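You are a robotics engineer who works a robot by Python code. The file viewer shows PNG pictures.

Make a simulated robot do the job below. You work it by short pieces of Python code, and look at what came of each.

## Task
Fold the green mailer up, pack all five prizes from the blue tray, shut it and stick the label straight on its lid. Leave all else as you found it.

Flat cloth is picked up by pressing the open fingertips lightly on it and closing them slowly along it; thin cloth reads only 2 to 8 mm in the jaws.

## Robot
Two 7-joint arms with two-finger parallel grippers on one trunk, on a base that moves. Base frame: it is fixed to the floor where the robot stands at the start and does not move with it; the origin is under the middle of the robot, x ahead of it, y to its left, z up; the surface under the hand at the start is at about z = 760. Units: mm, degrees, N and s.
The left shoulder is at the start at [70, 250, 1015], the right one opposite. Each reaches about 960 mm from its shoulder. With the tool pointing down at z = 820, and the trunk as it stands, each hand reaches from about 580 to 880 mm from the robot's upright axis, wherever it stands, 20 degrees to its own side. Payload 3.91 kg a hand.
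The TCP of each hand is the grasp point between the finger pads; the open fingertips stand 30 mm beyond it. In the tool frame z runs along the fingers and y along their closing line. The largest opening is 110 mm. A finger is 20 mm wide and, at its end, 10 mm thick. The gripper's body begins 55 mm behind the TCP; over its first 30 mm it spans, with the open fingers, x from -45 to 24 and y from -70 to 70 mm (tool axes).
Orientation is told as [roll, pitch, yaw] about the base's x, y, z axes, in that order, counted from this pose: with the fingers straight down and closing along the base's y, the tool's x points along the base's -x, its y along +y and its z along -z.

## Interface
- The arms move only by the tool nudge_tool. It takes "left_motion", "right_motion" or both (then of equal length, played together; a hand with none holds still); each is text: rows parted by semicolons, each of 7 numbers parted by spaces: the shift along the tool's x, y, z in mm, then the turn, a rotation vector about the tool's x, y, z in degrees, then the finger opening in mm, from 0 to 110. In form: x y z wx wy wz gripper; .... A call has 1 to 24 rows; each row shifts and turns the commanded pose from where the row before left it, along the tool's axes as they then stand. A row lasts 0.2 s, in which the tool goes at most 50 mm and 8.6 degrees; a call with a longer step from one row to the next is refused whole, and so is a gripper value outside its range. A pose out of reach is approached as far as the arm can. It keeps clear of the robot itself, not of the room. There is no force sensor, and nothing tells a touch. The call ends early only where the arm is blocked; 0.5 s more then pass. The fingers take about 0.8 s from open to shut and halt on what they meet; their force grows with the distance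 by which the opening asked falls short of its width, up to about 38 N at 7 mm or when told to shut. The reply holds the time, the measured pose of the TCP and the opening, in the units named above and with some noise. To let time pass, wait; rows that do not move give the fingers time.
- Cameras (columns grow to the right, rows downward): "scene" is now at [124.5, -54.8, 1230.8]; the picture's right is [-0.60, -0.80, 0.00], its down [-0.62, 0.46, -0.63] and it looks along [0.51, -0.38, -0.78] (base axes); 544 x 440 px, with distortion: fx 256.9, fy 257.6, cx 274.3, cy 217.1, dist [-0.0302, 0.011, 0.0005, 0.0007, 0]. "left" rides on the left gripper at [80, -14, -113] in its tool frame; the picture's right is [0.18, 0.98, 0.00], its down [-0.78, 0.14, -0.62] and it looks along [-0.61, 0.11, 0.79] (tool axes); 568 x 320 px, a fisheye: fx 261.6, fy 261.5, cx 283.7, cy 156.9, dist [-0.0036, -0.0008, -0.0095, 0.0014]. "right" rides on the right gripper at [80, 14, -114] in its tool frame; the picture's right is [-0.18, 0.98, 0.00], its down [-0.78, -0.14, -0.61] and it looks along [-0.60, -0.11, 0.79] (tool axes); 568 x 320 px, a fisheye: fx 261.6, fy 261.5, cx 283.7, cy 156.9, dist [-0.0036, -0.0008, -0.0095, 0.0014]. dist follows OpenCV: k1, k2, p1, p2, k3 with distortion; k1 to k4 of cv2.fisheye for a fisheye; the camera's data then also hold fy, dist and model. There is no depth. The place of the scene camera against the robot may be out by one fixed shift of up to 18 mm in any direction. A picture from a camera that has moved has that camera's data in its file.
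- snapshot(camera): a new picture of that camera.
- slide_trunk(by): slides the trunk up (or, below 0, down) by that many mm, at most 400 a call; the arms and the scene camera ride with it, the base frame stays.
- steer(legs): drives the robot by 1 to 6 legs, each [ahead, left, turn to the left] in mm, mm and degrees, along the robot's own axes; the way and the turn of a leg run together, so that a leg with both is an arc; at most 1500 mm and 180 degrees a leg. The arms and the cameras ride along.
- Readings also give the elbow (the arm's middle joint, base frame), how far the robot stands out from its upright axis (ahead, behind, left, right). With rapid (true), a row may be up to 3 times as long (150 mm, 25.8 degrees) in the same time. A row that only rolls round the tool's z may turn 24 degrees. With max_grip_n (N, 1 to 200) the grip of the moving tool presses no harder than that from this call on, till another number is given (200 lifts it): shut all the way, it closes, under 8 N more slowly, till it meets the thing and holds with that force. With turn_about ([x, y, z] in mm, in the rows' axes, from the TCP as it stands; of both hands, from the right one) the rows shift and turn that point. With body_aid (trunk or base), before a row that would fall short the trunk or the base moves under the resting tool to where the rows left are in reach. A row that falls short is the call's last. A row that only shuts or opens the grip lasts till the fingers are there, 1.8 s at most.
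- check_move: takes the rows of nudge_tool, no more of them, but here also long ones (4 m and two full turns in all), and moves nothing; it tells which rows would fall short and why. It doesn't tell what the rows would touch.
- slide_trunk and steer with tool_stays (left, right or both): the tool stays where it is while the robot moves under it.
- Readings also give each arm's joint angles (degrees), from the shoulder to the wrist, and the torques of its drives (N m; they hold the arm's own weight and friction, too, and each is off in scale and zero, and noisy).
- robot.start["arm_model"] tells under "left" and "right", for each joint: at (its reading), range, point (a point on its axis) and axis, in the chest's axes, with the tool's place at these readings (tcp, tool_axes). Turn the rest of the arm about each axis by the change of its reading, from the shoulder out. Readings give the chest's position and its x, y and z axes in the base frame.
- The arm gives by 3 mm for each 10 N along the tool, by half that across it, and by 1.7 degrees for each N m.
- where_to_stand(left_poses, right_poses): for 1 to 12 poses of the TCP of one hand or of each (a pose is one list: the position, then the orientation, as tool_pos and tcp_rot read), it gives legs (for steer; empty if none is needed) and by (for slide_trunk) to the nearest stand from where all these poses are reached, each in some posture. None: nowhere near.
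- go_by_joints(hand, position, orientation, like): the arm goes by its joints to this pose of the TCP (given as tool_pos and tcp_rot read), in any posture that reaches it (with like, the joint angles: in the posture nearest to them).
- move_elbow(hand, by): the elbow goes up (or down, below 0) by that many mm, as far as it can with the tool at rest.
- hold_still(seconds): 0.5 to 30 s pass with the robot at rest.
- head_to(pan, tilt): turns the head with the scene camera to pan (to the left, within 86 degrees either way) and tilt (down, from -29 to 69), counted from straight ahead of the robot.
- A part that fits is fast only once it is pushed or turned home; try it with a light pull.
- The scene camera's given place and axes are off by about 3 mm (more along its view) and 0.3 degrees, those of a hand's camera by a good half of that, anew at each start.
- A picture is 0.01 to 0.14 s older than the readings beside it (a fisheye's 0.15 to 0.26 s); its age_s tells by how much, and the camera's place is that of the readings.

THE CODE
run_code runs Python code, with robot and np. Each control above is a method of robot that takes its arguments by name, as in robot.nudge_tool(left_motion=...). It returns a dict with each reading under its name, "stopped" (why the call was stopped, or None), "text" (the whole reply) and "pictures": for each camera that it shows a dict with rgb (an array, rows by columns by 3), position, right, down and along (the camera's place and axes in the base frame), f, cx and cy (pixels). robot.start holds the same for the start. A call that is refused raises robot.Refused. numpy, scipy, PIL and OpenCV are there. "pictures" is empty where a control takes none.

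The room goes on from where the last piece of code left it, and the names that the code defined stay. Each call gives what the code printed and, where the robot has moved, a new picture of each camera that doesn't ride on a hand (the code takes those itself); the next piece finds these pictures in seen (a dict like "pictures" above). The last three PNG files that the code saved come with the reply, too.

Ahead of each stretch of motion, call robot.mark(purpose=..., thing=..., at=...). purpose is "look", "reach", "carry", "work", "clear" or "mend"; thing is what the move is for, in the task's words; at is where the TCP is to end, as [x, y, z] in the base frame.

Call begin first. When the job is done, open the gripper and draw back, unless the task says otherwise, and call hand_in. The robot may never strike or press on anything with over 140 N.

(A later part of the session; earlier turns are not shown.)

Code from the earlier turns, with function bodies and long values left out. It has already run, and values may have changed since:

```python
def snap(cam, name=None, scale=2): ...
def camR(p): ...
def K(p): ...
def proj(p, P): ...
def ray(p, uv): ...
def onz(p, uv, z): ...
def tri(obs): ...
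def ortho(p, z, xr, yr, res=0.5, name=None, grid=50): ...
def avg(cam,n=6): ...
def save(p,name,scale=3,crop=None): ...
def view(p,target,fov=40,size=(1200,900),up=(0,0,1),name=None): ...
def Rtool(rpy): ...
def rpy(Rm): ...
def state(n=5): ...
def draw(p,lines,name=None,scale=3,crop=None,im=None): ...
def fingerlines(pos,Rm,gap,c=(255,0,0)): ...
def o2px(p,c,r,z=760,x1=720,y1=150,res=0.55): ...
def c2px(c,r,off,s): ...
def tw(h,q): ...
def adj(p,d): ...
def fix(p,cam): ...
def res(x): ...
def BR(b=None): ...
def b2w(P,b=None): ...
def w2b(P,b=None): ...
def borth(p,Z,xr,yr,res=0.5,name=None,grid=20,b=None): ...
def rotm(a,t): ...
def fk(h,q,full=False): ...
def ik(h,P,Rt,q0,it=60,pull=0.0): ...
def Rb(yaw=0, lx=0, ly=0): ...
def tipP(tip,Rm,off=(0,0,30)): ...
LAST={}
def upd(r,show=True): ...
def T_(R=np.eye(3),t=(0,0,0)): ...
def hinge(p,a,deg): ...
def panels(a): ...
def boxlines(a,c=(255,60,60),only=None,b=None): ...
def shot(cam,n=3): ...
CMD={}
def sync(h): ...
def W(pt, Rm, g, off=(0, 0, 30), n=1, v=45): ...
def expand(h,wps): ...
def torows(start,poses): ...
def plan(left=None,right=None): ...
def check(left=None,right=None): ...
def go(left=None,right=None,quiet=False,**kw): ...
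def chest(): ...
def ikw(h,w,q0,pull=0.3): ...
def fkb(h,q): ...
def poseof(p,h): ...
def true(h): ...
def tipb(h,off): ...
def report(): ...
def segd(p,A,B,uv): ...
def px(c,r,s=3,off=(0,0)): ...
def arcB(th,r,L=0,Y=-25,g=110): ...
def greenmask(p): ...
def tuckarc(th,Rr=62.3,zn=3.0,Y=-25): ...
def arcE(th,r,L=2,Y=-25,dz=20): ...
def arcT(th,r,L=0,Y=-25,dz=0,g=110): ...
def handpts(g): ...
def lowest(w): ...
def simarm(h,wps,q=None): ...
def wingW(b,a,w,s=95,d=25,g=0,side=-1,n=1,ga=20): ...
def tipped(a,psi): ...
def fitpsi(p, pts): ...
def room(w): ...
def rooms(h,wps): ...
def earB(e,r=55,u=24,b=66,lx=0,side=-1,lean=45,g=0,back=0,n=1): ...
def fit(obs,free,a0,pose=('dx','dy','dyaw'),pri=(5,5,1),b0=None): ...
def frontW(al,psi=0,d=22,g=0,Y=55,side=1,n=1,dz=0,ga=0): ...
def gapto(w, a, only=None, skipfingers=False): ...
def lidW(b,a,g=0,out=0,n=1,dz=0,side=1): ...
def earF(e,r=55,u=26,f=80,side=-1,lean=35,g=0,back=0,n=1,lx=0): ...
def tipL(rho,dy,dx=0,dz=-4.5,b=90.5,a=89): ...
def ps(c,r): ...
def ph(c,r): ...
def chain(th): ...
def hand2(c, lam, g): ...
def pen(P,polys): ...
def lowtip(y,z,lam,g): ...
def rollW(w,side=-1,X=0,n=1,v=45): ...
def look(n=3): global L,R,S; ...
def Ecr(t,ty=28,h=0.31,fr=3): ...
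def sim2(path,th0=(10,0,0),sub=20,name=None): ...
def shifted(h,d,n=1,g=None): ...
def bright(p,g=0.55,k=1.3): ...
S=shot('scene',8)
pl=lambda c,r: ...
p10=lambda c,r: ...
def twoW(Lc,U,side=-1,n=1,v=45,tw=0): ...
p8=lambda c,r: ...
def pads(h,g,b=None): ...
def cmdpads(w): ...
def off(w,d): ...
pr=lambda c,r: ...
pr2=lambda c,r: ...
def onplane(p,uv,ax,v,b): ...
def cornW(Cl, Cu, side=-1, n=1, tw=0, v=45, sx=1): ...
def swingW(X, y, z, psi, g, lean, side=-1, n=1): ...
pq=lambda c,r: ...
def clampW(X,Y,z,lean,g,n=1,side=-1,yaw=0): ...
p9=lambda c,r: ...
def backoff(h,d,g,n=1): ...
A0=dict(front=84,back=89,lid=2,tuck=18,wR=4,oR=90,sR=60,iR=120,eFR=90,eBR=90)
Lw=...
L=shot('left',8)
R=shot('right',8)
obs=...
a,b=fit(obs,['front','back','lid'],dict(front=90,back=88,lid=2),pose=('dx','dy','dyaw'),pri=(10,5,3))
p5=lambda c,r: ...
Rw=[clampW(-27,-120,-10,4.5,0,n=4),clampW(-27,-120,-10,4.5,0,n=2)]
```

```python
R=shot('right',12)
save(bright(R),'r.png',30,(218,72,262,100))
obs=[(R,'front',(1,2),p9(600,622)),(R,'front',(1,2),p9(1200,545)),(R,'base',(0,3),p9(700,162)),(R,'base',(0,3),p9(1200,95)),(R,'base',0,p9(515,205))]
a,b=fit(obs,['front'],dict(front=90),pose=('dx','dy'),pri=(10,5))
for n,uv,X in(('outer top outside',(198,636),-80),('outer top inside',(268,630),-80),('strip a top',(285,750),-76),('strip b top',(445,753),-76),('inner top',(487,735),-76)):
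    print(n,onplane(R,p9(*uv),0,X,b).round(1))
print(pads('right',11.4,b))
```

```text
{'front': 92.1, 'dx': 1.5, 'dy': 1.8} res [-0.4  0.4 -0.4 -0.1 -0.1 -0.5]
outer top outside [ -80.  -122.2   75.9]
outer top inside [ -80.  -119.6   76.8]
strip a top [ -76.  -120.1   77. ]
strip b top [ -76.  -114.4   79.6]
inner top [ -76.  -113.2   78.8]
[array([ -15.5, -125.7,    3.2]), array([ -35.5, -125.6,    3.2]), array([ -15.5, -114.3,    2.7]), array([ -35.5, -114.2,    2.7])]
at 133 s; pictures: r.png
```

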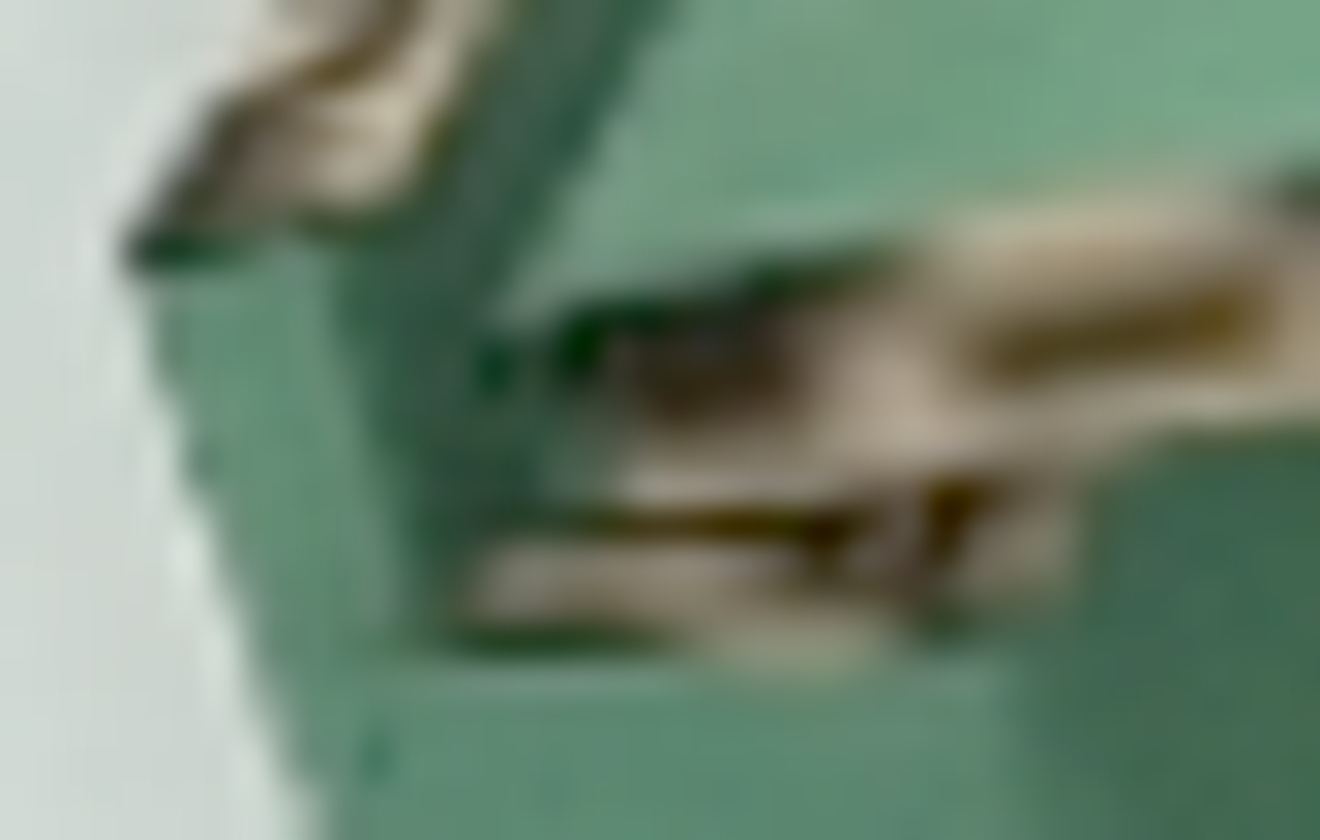

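```python
def palmW(X,Y,Z,tau,lean=4.5,side=-1,g=0,n=1): return W([X,Y,Z],Rb(0,-tau,-side*lean),g,(24,0,-55),n=n)
c=CMD['right']; print(w2b(c['P']+c['R']@[24,0,-55]))
Rw=[palmW(-51,-113.3,85.5,0,n=1),palmW(-53,-113.5,81.5,10,n=3),palmW(-54.7,-113.7,77,20,n=3),palmW(-55,-114,75,30,n=3),palmW(-55,-114,66,30,n=3),palmW(-55,-114,66,30,n=2)]
for w in Rw: print(cmdpads(w)[2:])
check(None,Rw)
PL=CMD['left']['P']+handpts(0)@CMD['left']['R'].T
for p,o in zip(expand('right',Rw),simarm('right',Rw)):
    H=p['P']+handpts(11)@p['R'].T
    print(o[1],gapto(p,dict(A0,front=92),only=['front','lid','tuck'],skipfingers=True),round(np.min(np.linalg.norm(H[:,None]-PL[None],axis=2))))
```

```text
[ -51.   -113.33   74.74]
[array([ -17. , -120. ,    0.8]), array([ -37. , -120. ,    0.8])]
[array([  -4.8, -119.6,    3.9]), array([ -24.5, -119.9,    0.5])]
[array([   6.3, -119.1,    9. ]), array([ -12.5, -119.6,    2.1])]
[array([  16.9, -118.4,   18.6]), array([  -0.4, -119.2,    8.6])]
[array([  16.9, -118.4,    9.6]), array([  -0.4, -119.2,   -0.4])]
[array([  16.9, -118.4,    9.6]), array([  -0.4, -119.2,   -0.4])]
15 rows: every row is in reach
[ 71.  47. -99. 121.  65. -82.  76.] {'front': 27, 'tuck': 42} 86
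[  70.   47. -100.  122.   61.  -81.   78.] {'front': 26} 86
[  70.   47. -100.  124.   57.  -80.   79.] {'front': 25} 86
[  70.   48. -101.  125.   53.  -80.   81.] {'front': 24} 86
[  70.   48. -101.  126.   49.  -80.   83.] {'front': 23} 86
[  69.   48. -102.  127.   45.  -80.   84.] {'front': 22} 86
[  69.   49. -102.  128.   40.  -80.   86.] {'front': 21} 86
[  68.   49. -103.  129.   36.  -80.   87.] {'front': 20} 86
[  68.   49. -103.  130.   31.  -80.   89.] {'front': 19} 86
[  67.   49. -104.  130.   27.  -80.   90.] {'front': 18} 86
[  67.   49. -104.  130.   26.  -80.   90.] {'front': 17} 85
[  66.   49. -104.  130.   26.  -80.   90.] {'front': 15} 85
[  66.   49. -104.  130.   26.  -80.   90.] {'front': 13} 86
[  66.   49. -104.  130.   26.  -80.   90.] {'front': 13} 86
[  66.   49. -104.  130.   26.  -80.   90.] {'front': 13} 86
at 133 s; pictures: scene
```

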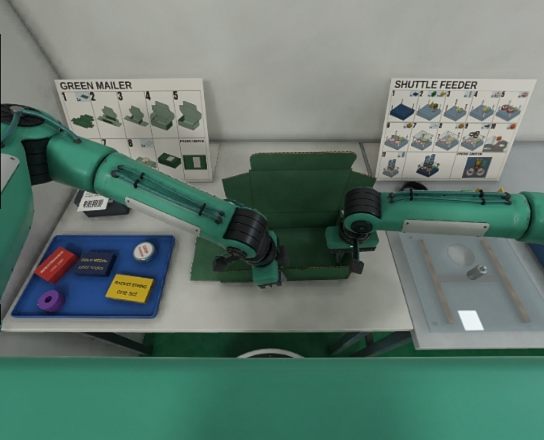

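```python
Rw=[palmW(-51,-113.3,86.5,0,n=1),palmW(-53,-113.5,83.5,10,n=3),palmW(-54.7,-113.7,78,20,n=3),palmW(-55,-114,75,30,n=3),palmW(-55,-114,66,30,n=3),palmW(-55,-114,66,30,n=2)]
robot.mark(purpose='work',thing='top of the right double wall of the green mailer',at=Rw[-1]['P'].round().tolist())
r=go(None,Rw,max_grip_n=8); look(6)
print(tipb('right',(24,0,-55)).round(1),pads('right',LAST['right_finger_gap']))
save(bright(R),'r.png',6,(170,0,400,200))
```

```text
t 135.8 rows 15
 left: tip [-75.9  44.1  18.2] err [ 1.7 -0.9 -3. ] [-0.1 -0.8  1.4] rd [ 1.7 -1.8 -1.4] gap 2.5 q [  85.   21. -116.  121.   63.  -50.   22.] tau [17.1 -3.4  7.3  8.3  1.1  0.6 -0.3] elb [  7. 453. 361.]
 right: tip [   5.4 -118.    13.5] err [-2.4  0.1  9.2] [1.2 1.1 0.7] rd [-2.3  1.   7.5] gap 12.8 q [  66.   50. -104.  131.   27.  -79.   89.] tau [11.   4.8  3.2 -1.7 -0.7 -0.6 -0. ] elb [-153. -457.  293.]
[ -56.8 -115.3   76.2] [array([  14.2, -124. ,   18.7]), array([  -3.3, -124.8,    9. ]), array([  14. , -111.2,   17.9]), array([  -3.5, -112. ,    8.3])]
at 136 s; pictures: scene, s.png, l.png, r.png
```

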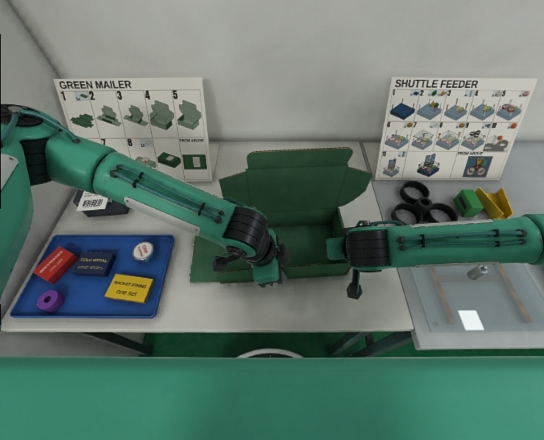

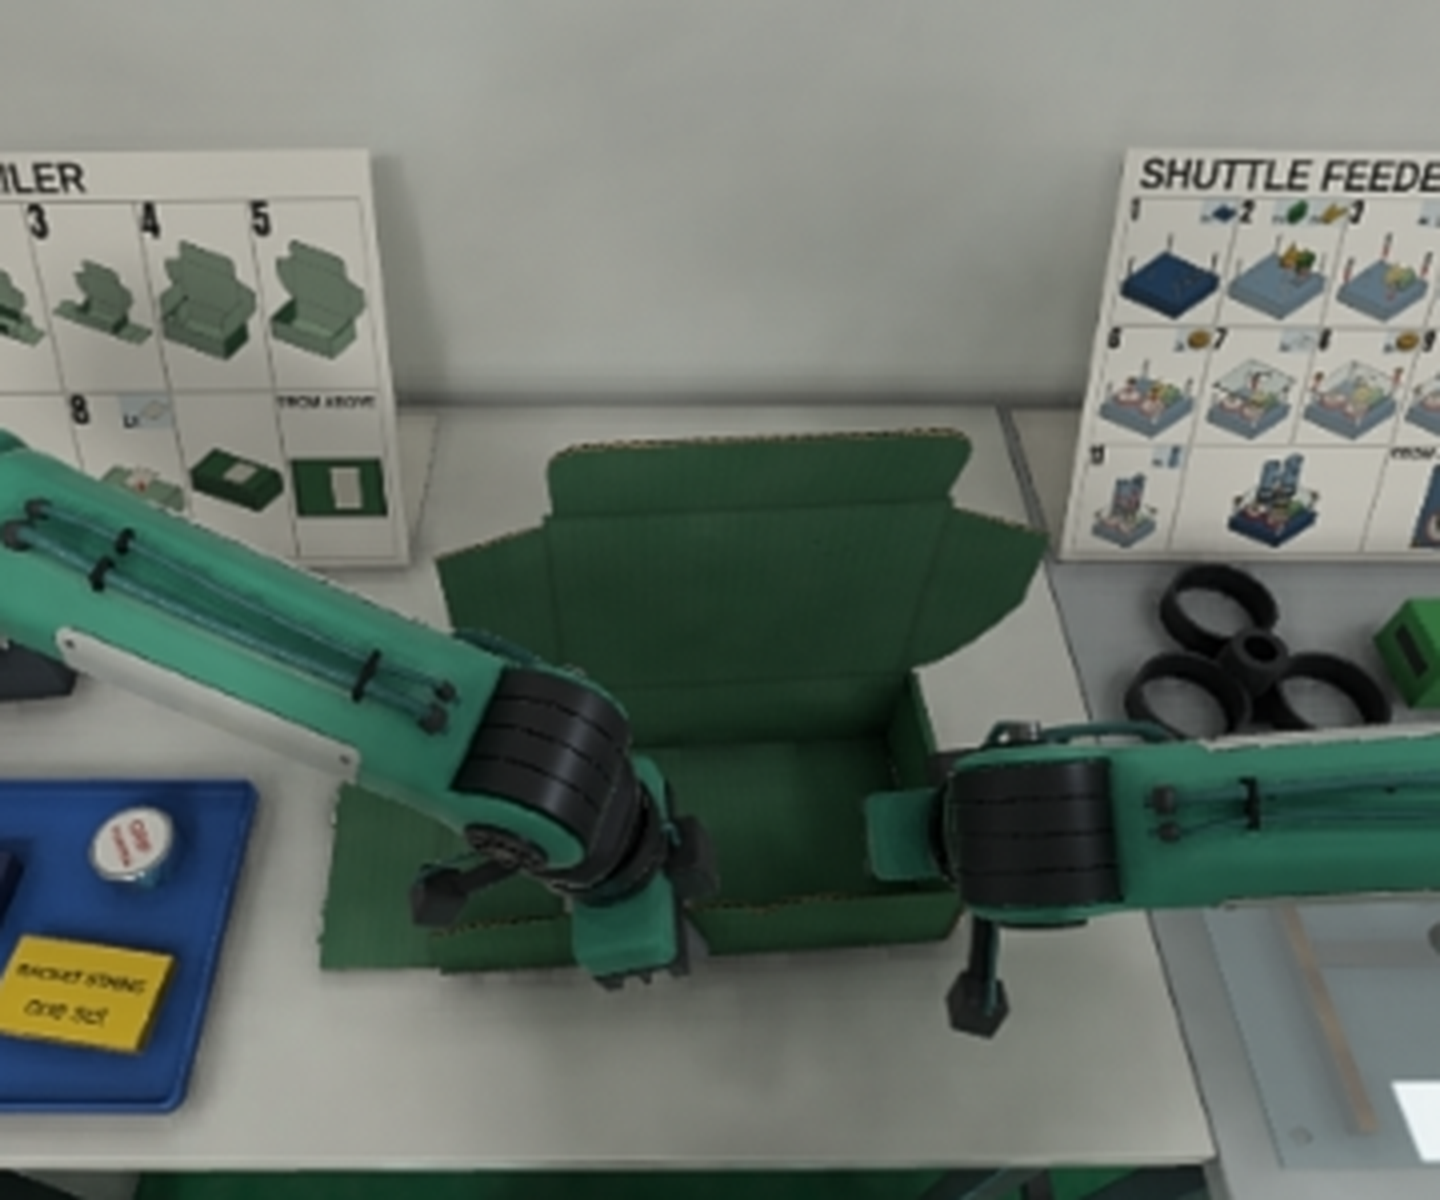

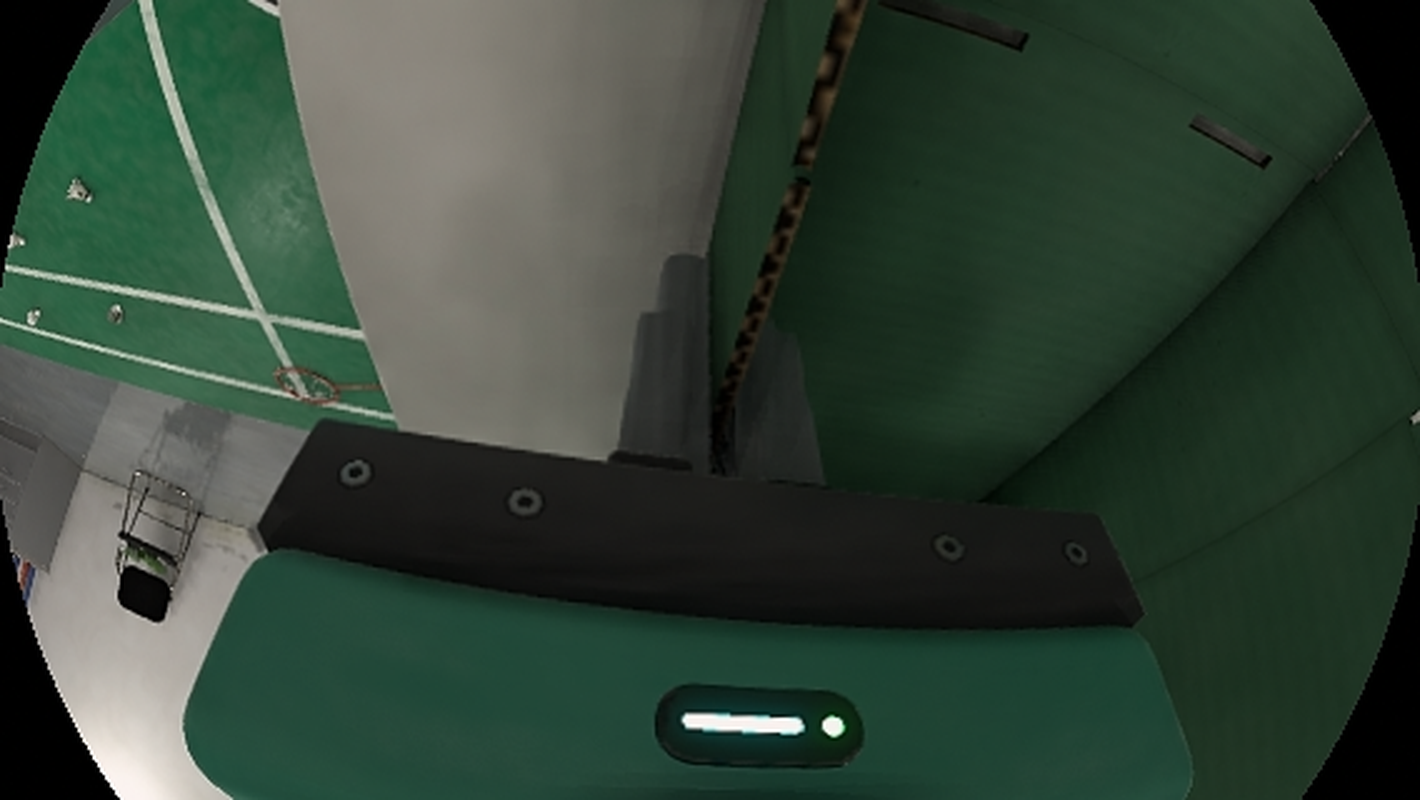

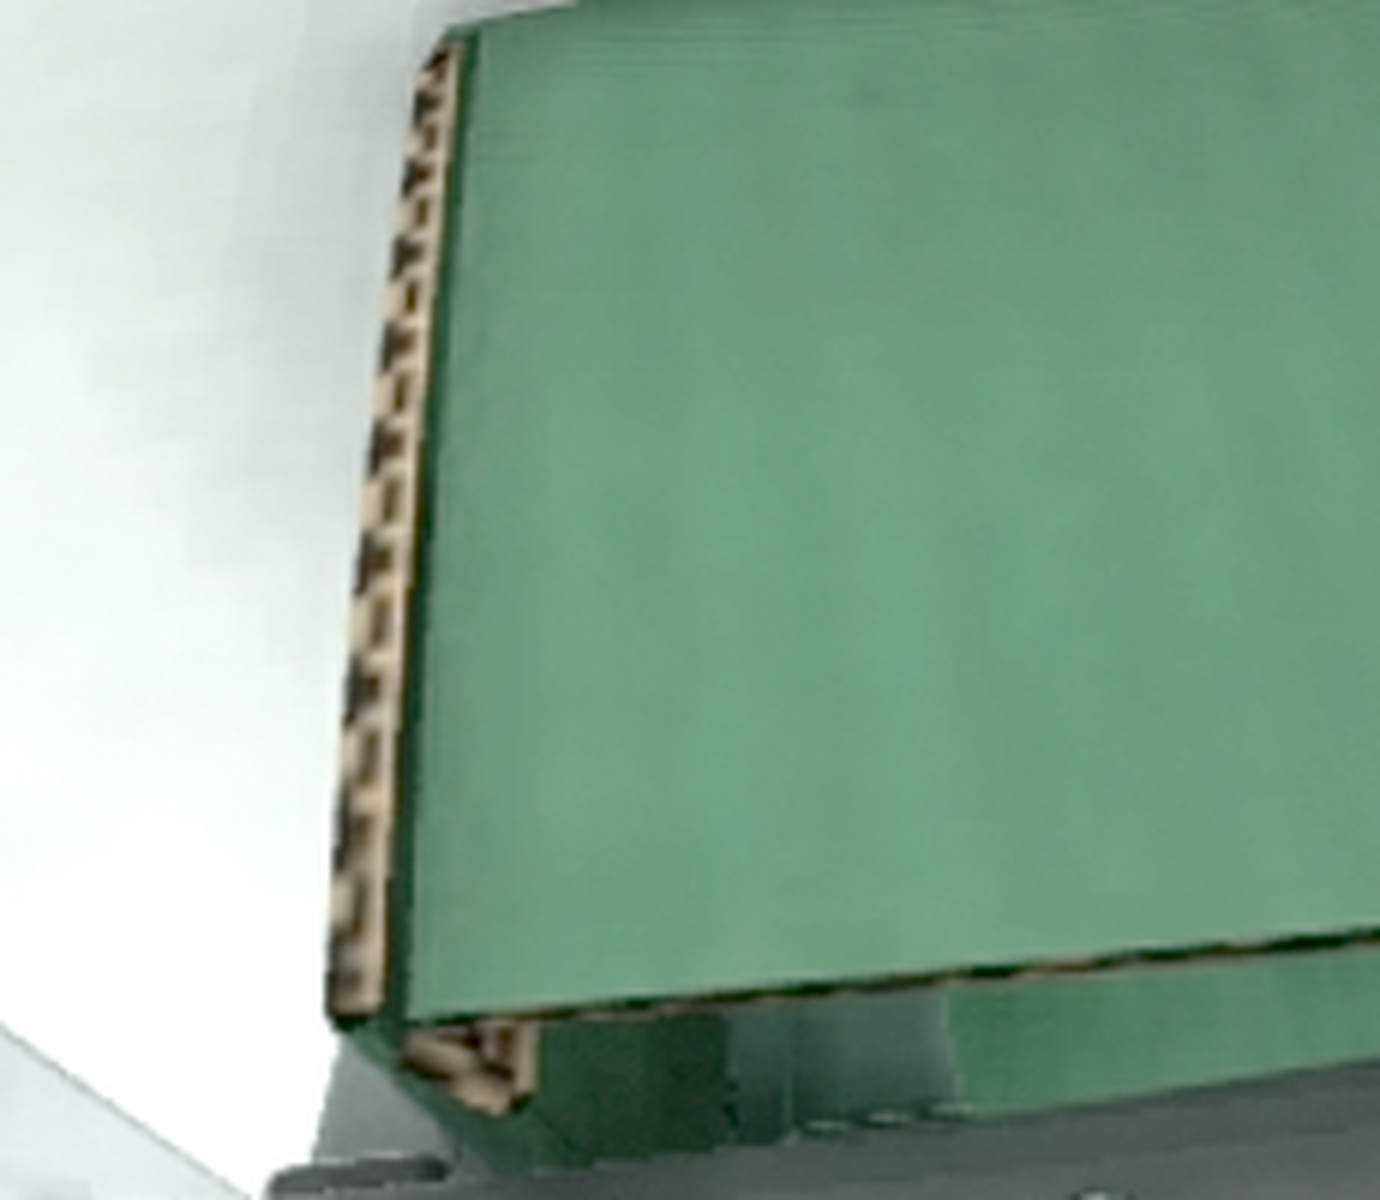

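```python
R=shot('right',10)
p6=lambda c,r: px(c,r,6,(170,0))
Pt,Rt=poseof(R,'right')
o=(np.asarray(R['position'])-Pt)@Rt
for uv in(ph(700,480),ph(400,513),ph(1000,440),ph(305,522),ph(1098,426)):
    d=ray(R,uv)[0]@Rt; print('rail',[(o+d*(x-o[0])/d[0]).round(1) for x in(20,24,28)])
d=ray(R,ph(580,484))[0]@Rt; print('carriage',[(o+d*(x-o[0])/d[0]).round(1) for x in(10,12,14)])
obs=[(R,'oR',0,p6(437,50)),(R,'oR',3,p6(357,1020)),(R,'front',(1,2),p6(600,1005)),(R,'front',(1,2),p6(1300,942)),(R,'base',(0,3),p6(560,3)),(S,'base',0,ps(948,938)),(S,'base',(0,3),ps(750,953)),(S,'iL',3,ps(320,967)),(S,'base',(1,2),ps(800,740)),(S,'base',(1,2),ps(650,748))]
a,b=fit(obs,['front','oR'],dict(front=91,oR=90),pose=('dx','dy','dyaw','dz'),pri=(10,10,3,3))
print(w2b(Pt+Rt@[24,0,-55],b))
for n,uv,X in(('outer top outside',(328,1015),-80),('outer top inside',(385,1015),-80),('strip a top',(398,1068),-76),('strip b top',(497,1116),-76),('inner top',(535,1092),-76)):
    print(n,onplane(R,p6(*uv),0,X,b).round(1))
save(bright(R),'r.png',16,(210,150,310,205)); save(bright(S),'s.png',10,(300,190,380,290))
```

```text
rail [array([ 20. ,   4.9, -54.8]), array([ 24. ,   5.8, -58.8]), array([ 28. ,   6.6, -62.8])]
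rail [array([ 20. , -38.9, -55.4]), array([ 24. , -35. , -59.4]), array([ 28. , -31.1, -63.4])]
rail [array([ 20. ,  43.1, -55.2]), array([ 24. ,  41.2, -59.2]), array([ 28. ,  39.4, -63.2])]
rail [array([ 20., -58., -56.]), array([ 24. , -52.7, -59.9]), array([ 28. , -47.5, -63.8])]
rail [array([ 20. ,  57.2, -55.7]), array([ 24. ,  54.4, -59.7]), array([ 28. ,  51.5, -63.6])]
carriage [array([ 10. , -16. , -42.8]), array([ 12. , -15. , -44.8]), array([ 14. , -14.1, -46.9])]
{'front': 92.0, 'oR': 91.2, 'dx': 5.2, 'dy': 3.4, 'dyaw': 2.1, 'dz': 2.7} res [-0.7 -2.7 -0.  -0.1 -0.1  0.1 -2.7 -0.4 -0.2 -0.6 -0.3  0.7 -0.8 -0.6]
[ -66.25 -116.34   73.5 ]
outer top outside [ -80.  -122.8   72.7]
outer top inside [ -80.  -120.1   72.9]
strip a top [ -76.  -120.9   74. ]
strip b top [ -76.  -116.1   76.6]
inner top [ -76.  -114.4   75.6]
at 136 s; pictures: r.png, s.png
```

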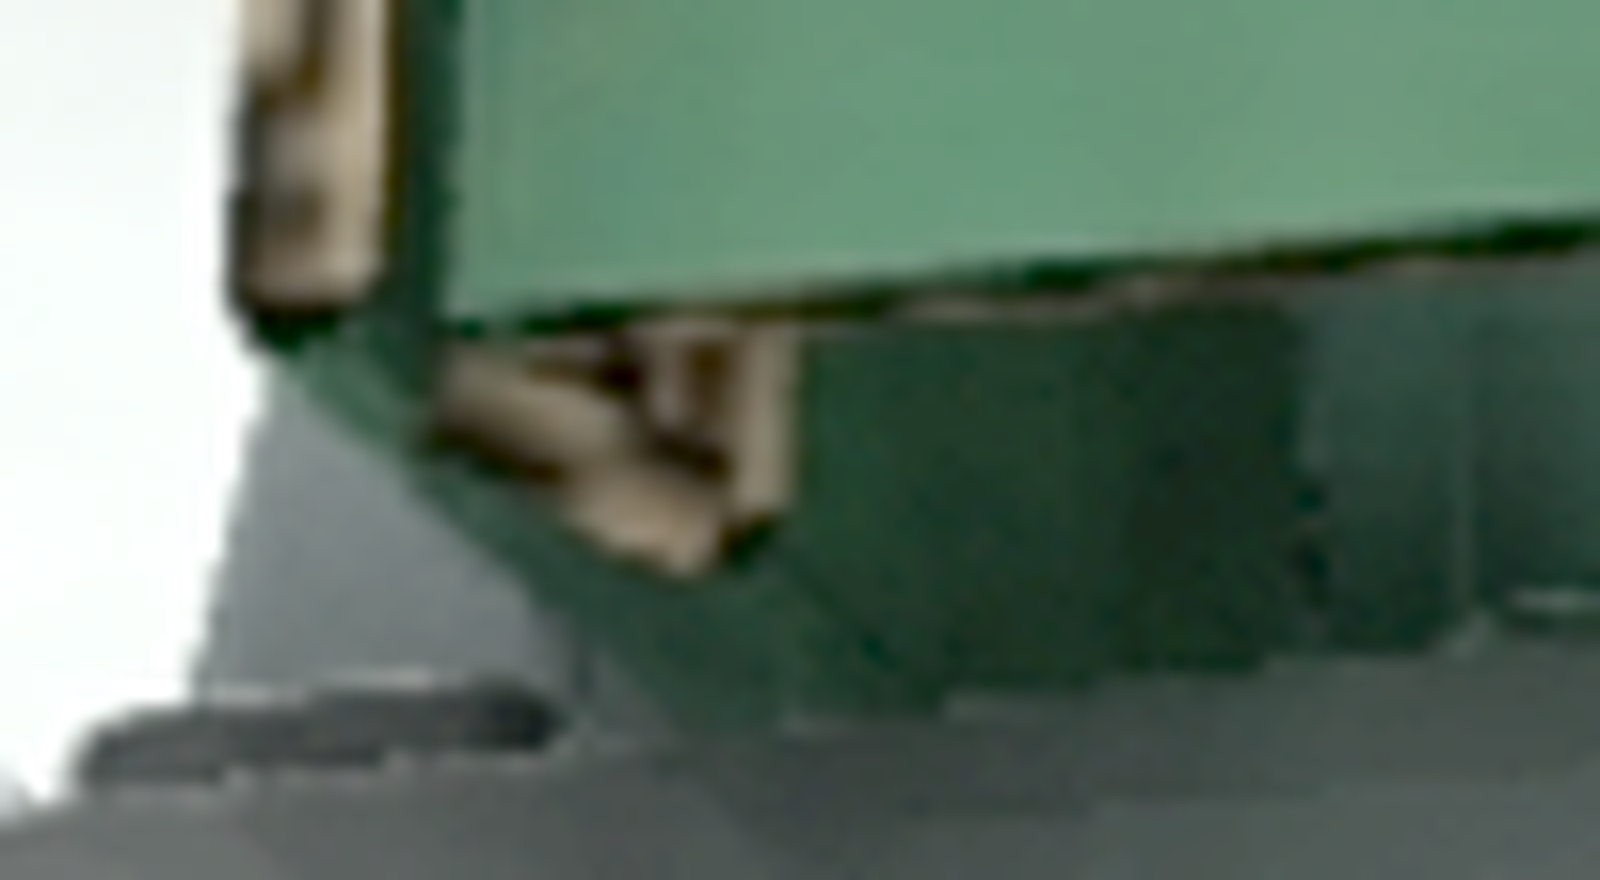

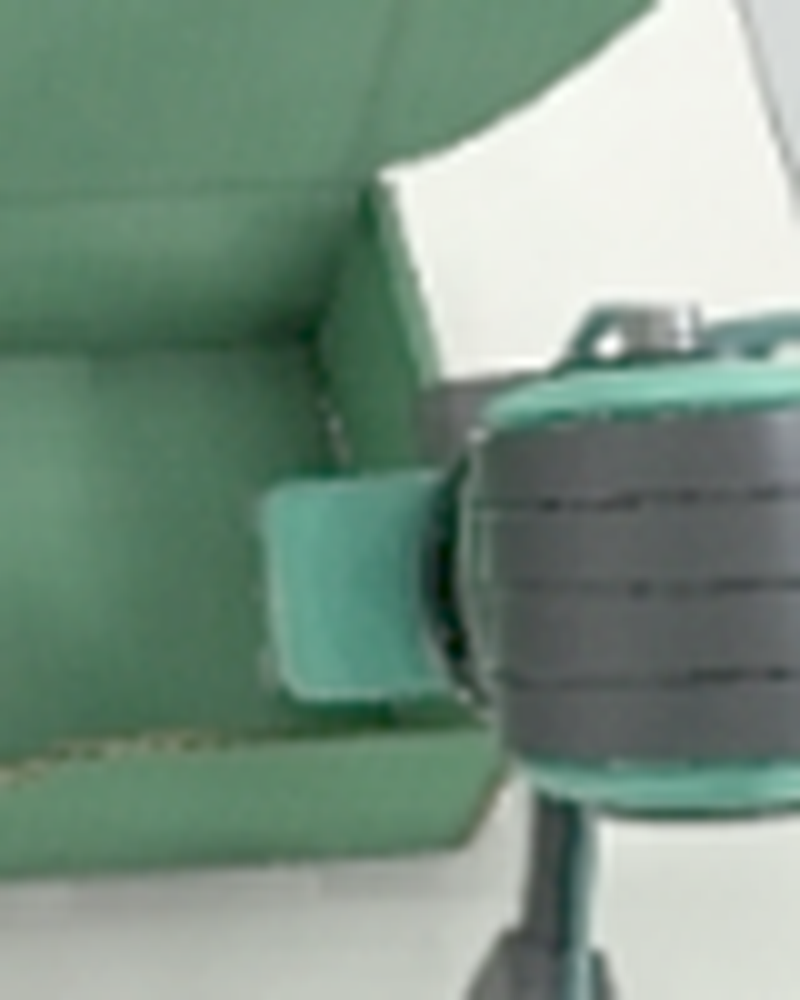

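```python
Rw=[palmW(-56,-114,58,30,n=4),palmW(-56,-114,58,30,n=3)]
robot.mark(purpose='work',thing='top of the right double wall of the green mailer',at=Rw[-1]['P'].round().tolist())
r=go(None,Rw,max_grip_n=5); look(6)
print(tipb('right',(20,0,-55)).round(1),pads('right',LAST['right_finger_gap']))
save(bright(R),'r.png',16,(210,150,310,205)); save(bright(S),'s.png',10,(300,190,380,290))
```

```text
t 137.4 rows 7
 left: tip [-76.1  44.   18.2] err [ 1.4 -0.8 -3.1] [-0.2 -0.8  1.5] rd [ 1.5 -1.9 -1.4] gap 2.9 q [  84.   21. -116.  121.   63.  -50.   22.] tau [17.3 -2.5  6.7  8.6  1.5  0.4 -0.5] elb [  6. 457. 360.]
 right: tip [   5.9 -118.3    8.9] err [-0.8 -0.  12.7] [0.9 1.3 0.7] rd [-1.2  2.7 11. ] gap 13.7 q [  66.   50. -104.  130.   27.  -79.   89.] tau [ 7.   3.6 -0.8 -2.8  0.7 -0.1  0. ] elb [-152. -462.  291.]
[ -52.6 -115.1   73.7] [array([  14.7, -124.7,   14.1]), array([  -2.8, -125.5,    4.5]), array([  14.6, -111. ,   13.3]), array([  -3. , -111.9,    3.7])]
at 137 s; pictures: scene, l.png, r.png, s.png
```

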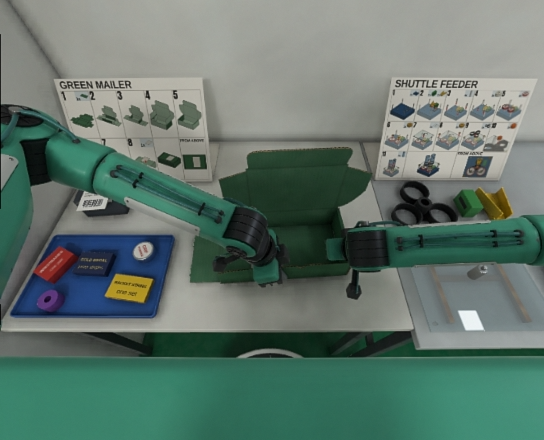

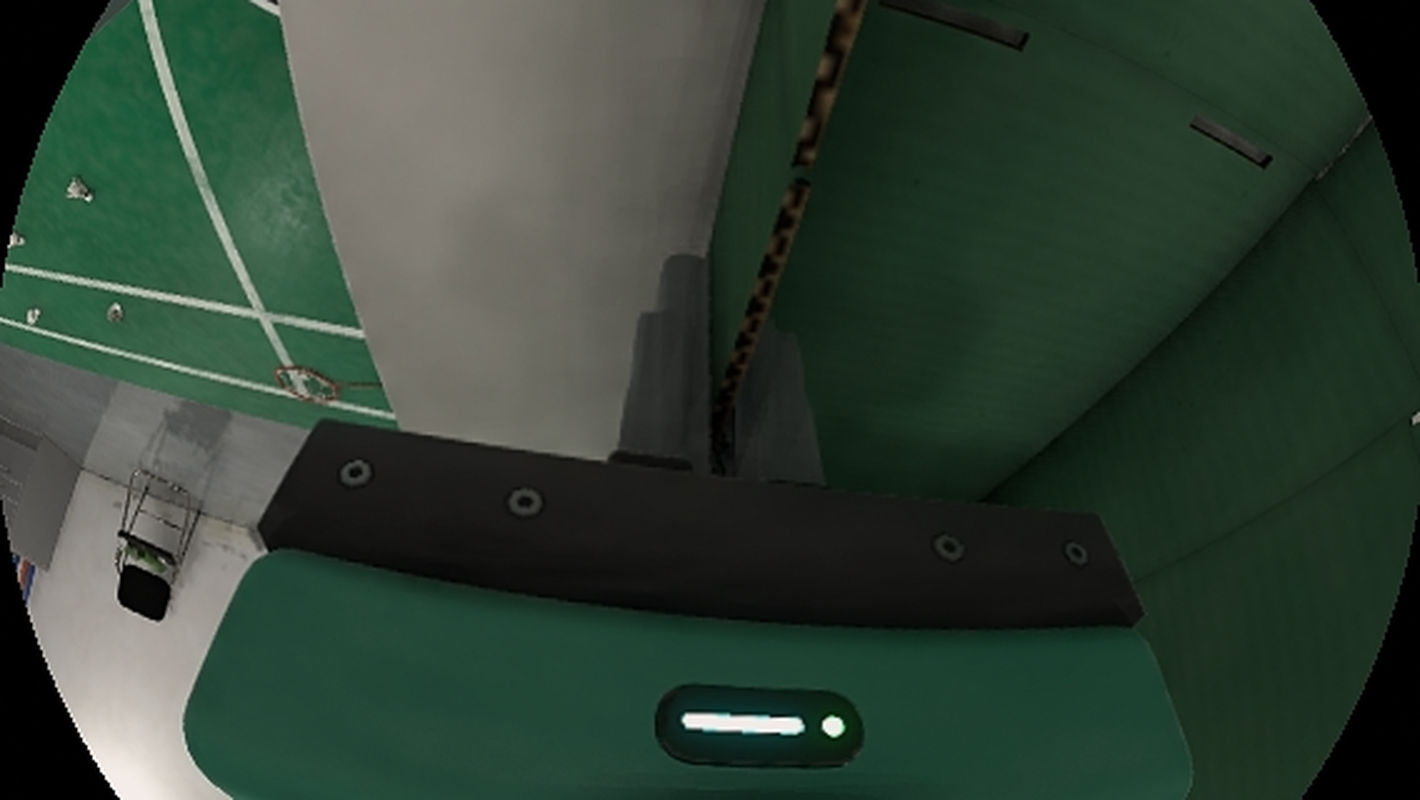

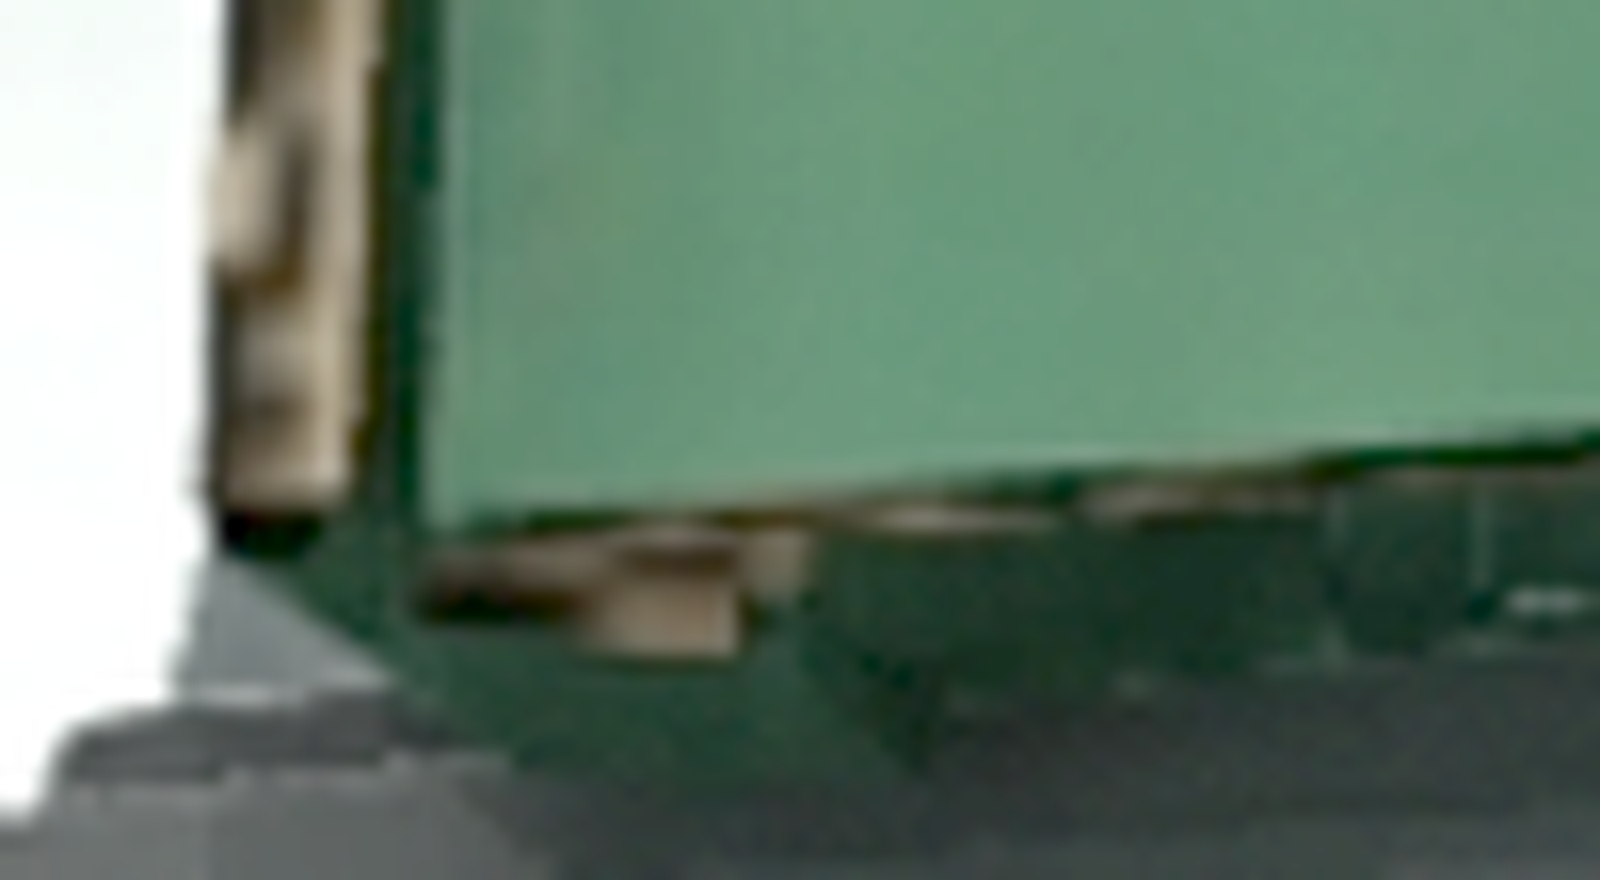

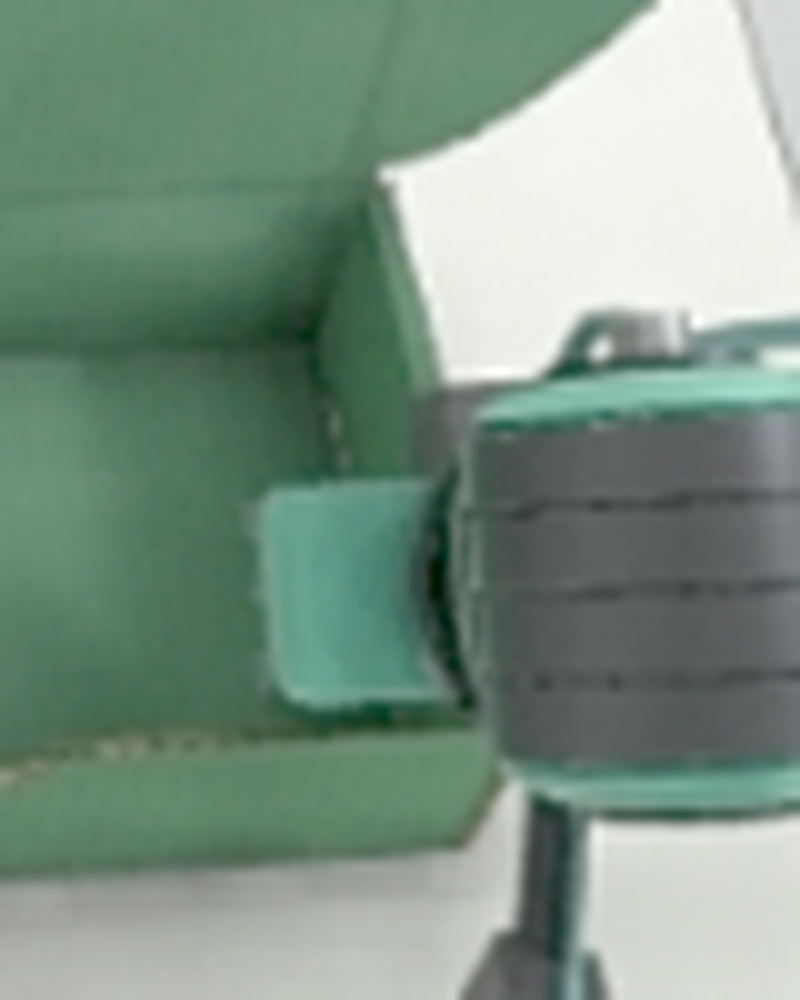

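```python
R=shot('right',10)
p16=lambda c,r: px(c,r,16,(210,150))
save(bright(R),'l.png',6,(170,0,400,200))
obs=[(R,'oR',3,p16(275,535)),(R,'front',(1,2),p16(700,505)),(R,'front',(1,2),p16(1500,440)),(S,'base',0,ps(948,938)),(S,'base',(0,3),ps(750,953)),(S,'iL',3,ps(320,967)),(S,'base',(1,2),ps(800,740)),(S,'base',(1,2),ps(650,748))]
a,b2=fit(obs,['front','oR'],dict(front=92,oR=91),pose=('dx','dy','dyaw','dz'),pri=(1,1,0.5,2),b0=b)
for n,uv,X in(('outer top outside',(210,550),-80),('outer top inside',(345,535),-80),('strip a top',(415,620),-76),('strip b top',(738,658),-76),('inner top',(808,595),-76)):
    print(n,onplane(R,p16(*uv),0,X,b2).round(1))
print(w2b(poseof(R,'right')[0]+poseof(R,'right')[1]@[20,0,-55],b2))
```

```text
{'front': 91.4, 'oR': 91.4, 'dx': -0.3, 'dy': -0.2, 'dyaw': -0.1, 'dz': -0.2} res [-0.  -0.   0.2 -0.2 -0.4 -0.  -0.5 -0.2  0.5 -0.6 -0.6]
outer top outside [ -80.  -122.3   73.2]
outer top inside [ -80.  -120.1   73.1]
strip a top [ -76.  -120.3   73.3]
strip b top [ -76.  -114.8   74.2]
inner top [ -76.  -113.6   73.3]
[ -61.41 -116.2    71.22]
at 137 s; pictures: l.png
```

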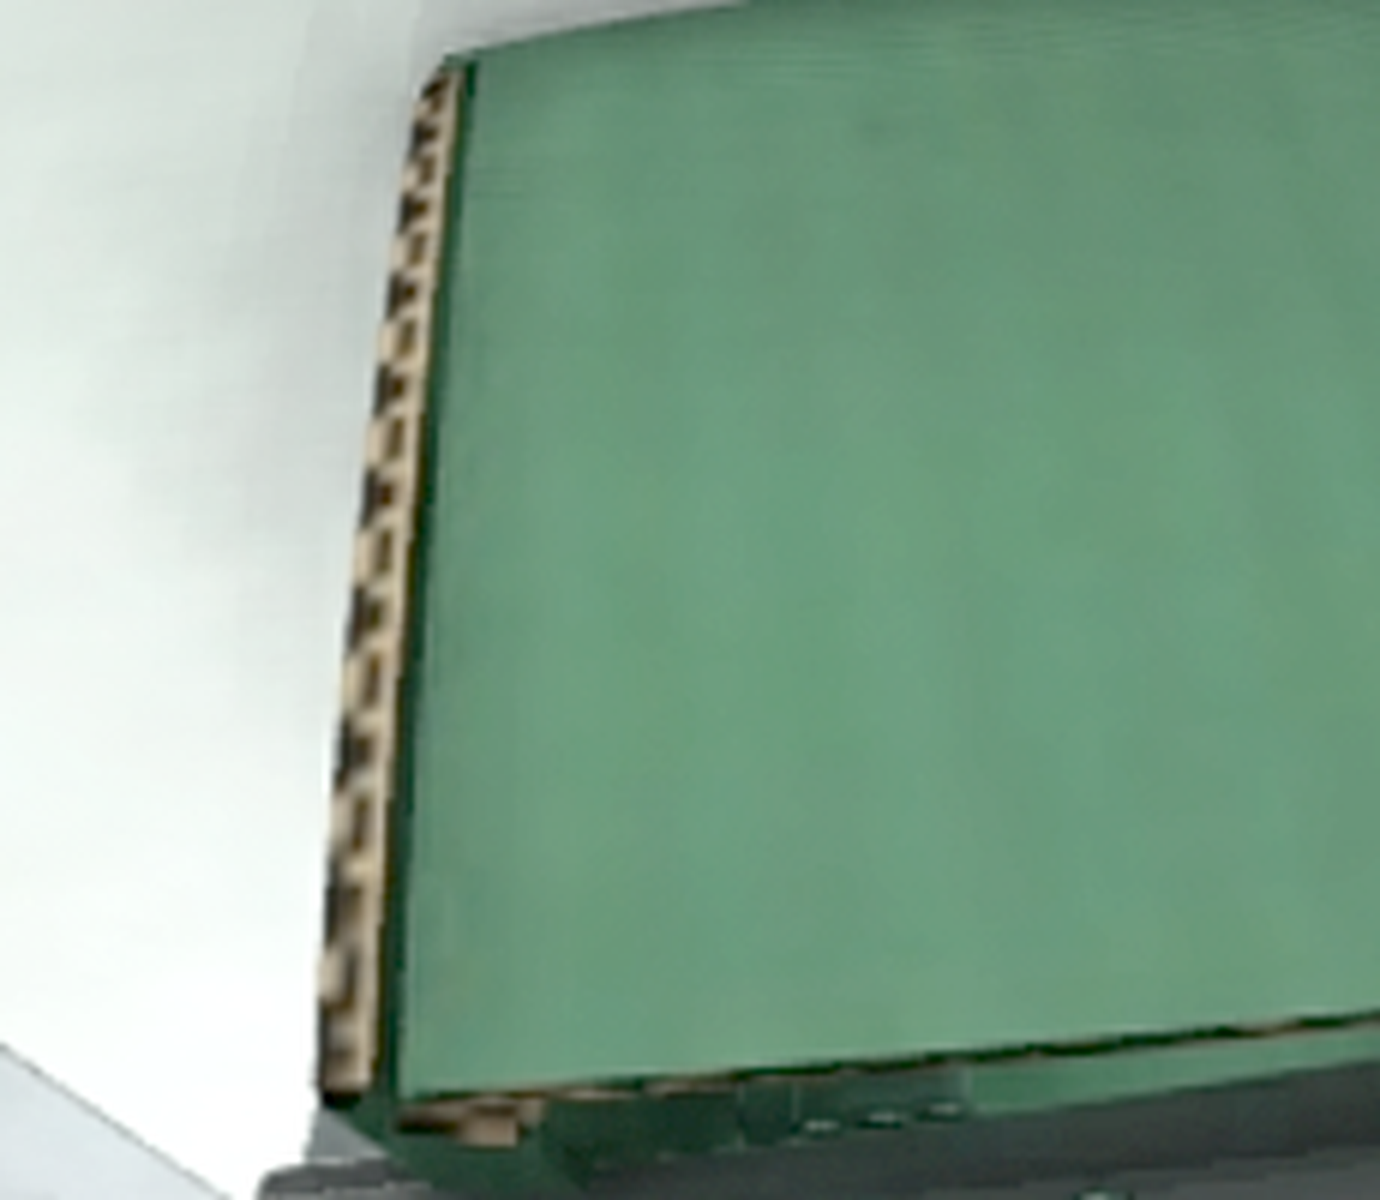

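```python
Rw=[palmW(-56,-114,64,30,g=21,n=2),palmW(-55,-115,80,30,g=24,n=3)]
robot.mark(purpose='clear',thing='right double wall of the green mailer',at=Rw[-1]['P'].round().tolist())
r=go(None,Rw,max_grip_n=200); look(6)
save(bright(R),'r.png',6,(170,0,400,200)); save(bright(S),'s.png',10,(300,190,380,290))
```

```text
t 138.7 rows 5
 left: tip [-78.5  44.7  19.8] err [-0.5 -0.1 -1.4] [-0.3 -0.3  0.3] rd [-1.   0.1  0.1] gap 2.9 q [  85.   21. -116.  122.   64.  -50.   21.] tau [17.9 -0.2  7.9  3.9 -0.1  0.3 -0. ] elb [  5. 454. 361.]
 right: tip [   9.  -120.4   20.7] err [ 0.6 -0.6  2.1] [ 0.2 -0.1 -0.1] rd [-0.8 -0.2 -0.9] gap 23.9 q [  67.   50. -104.  131.   27.  -81.   90.] tau [14.   2.6  6.5  4.3 -0.5 -0.2  0. ] elb [-150. -461.  296.]
at 139 s; pictures: scene, l.png, r.png, s.png
```

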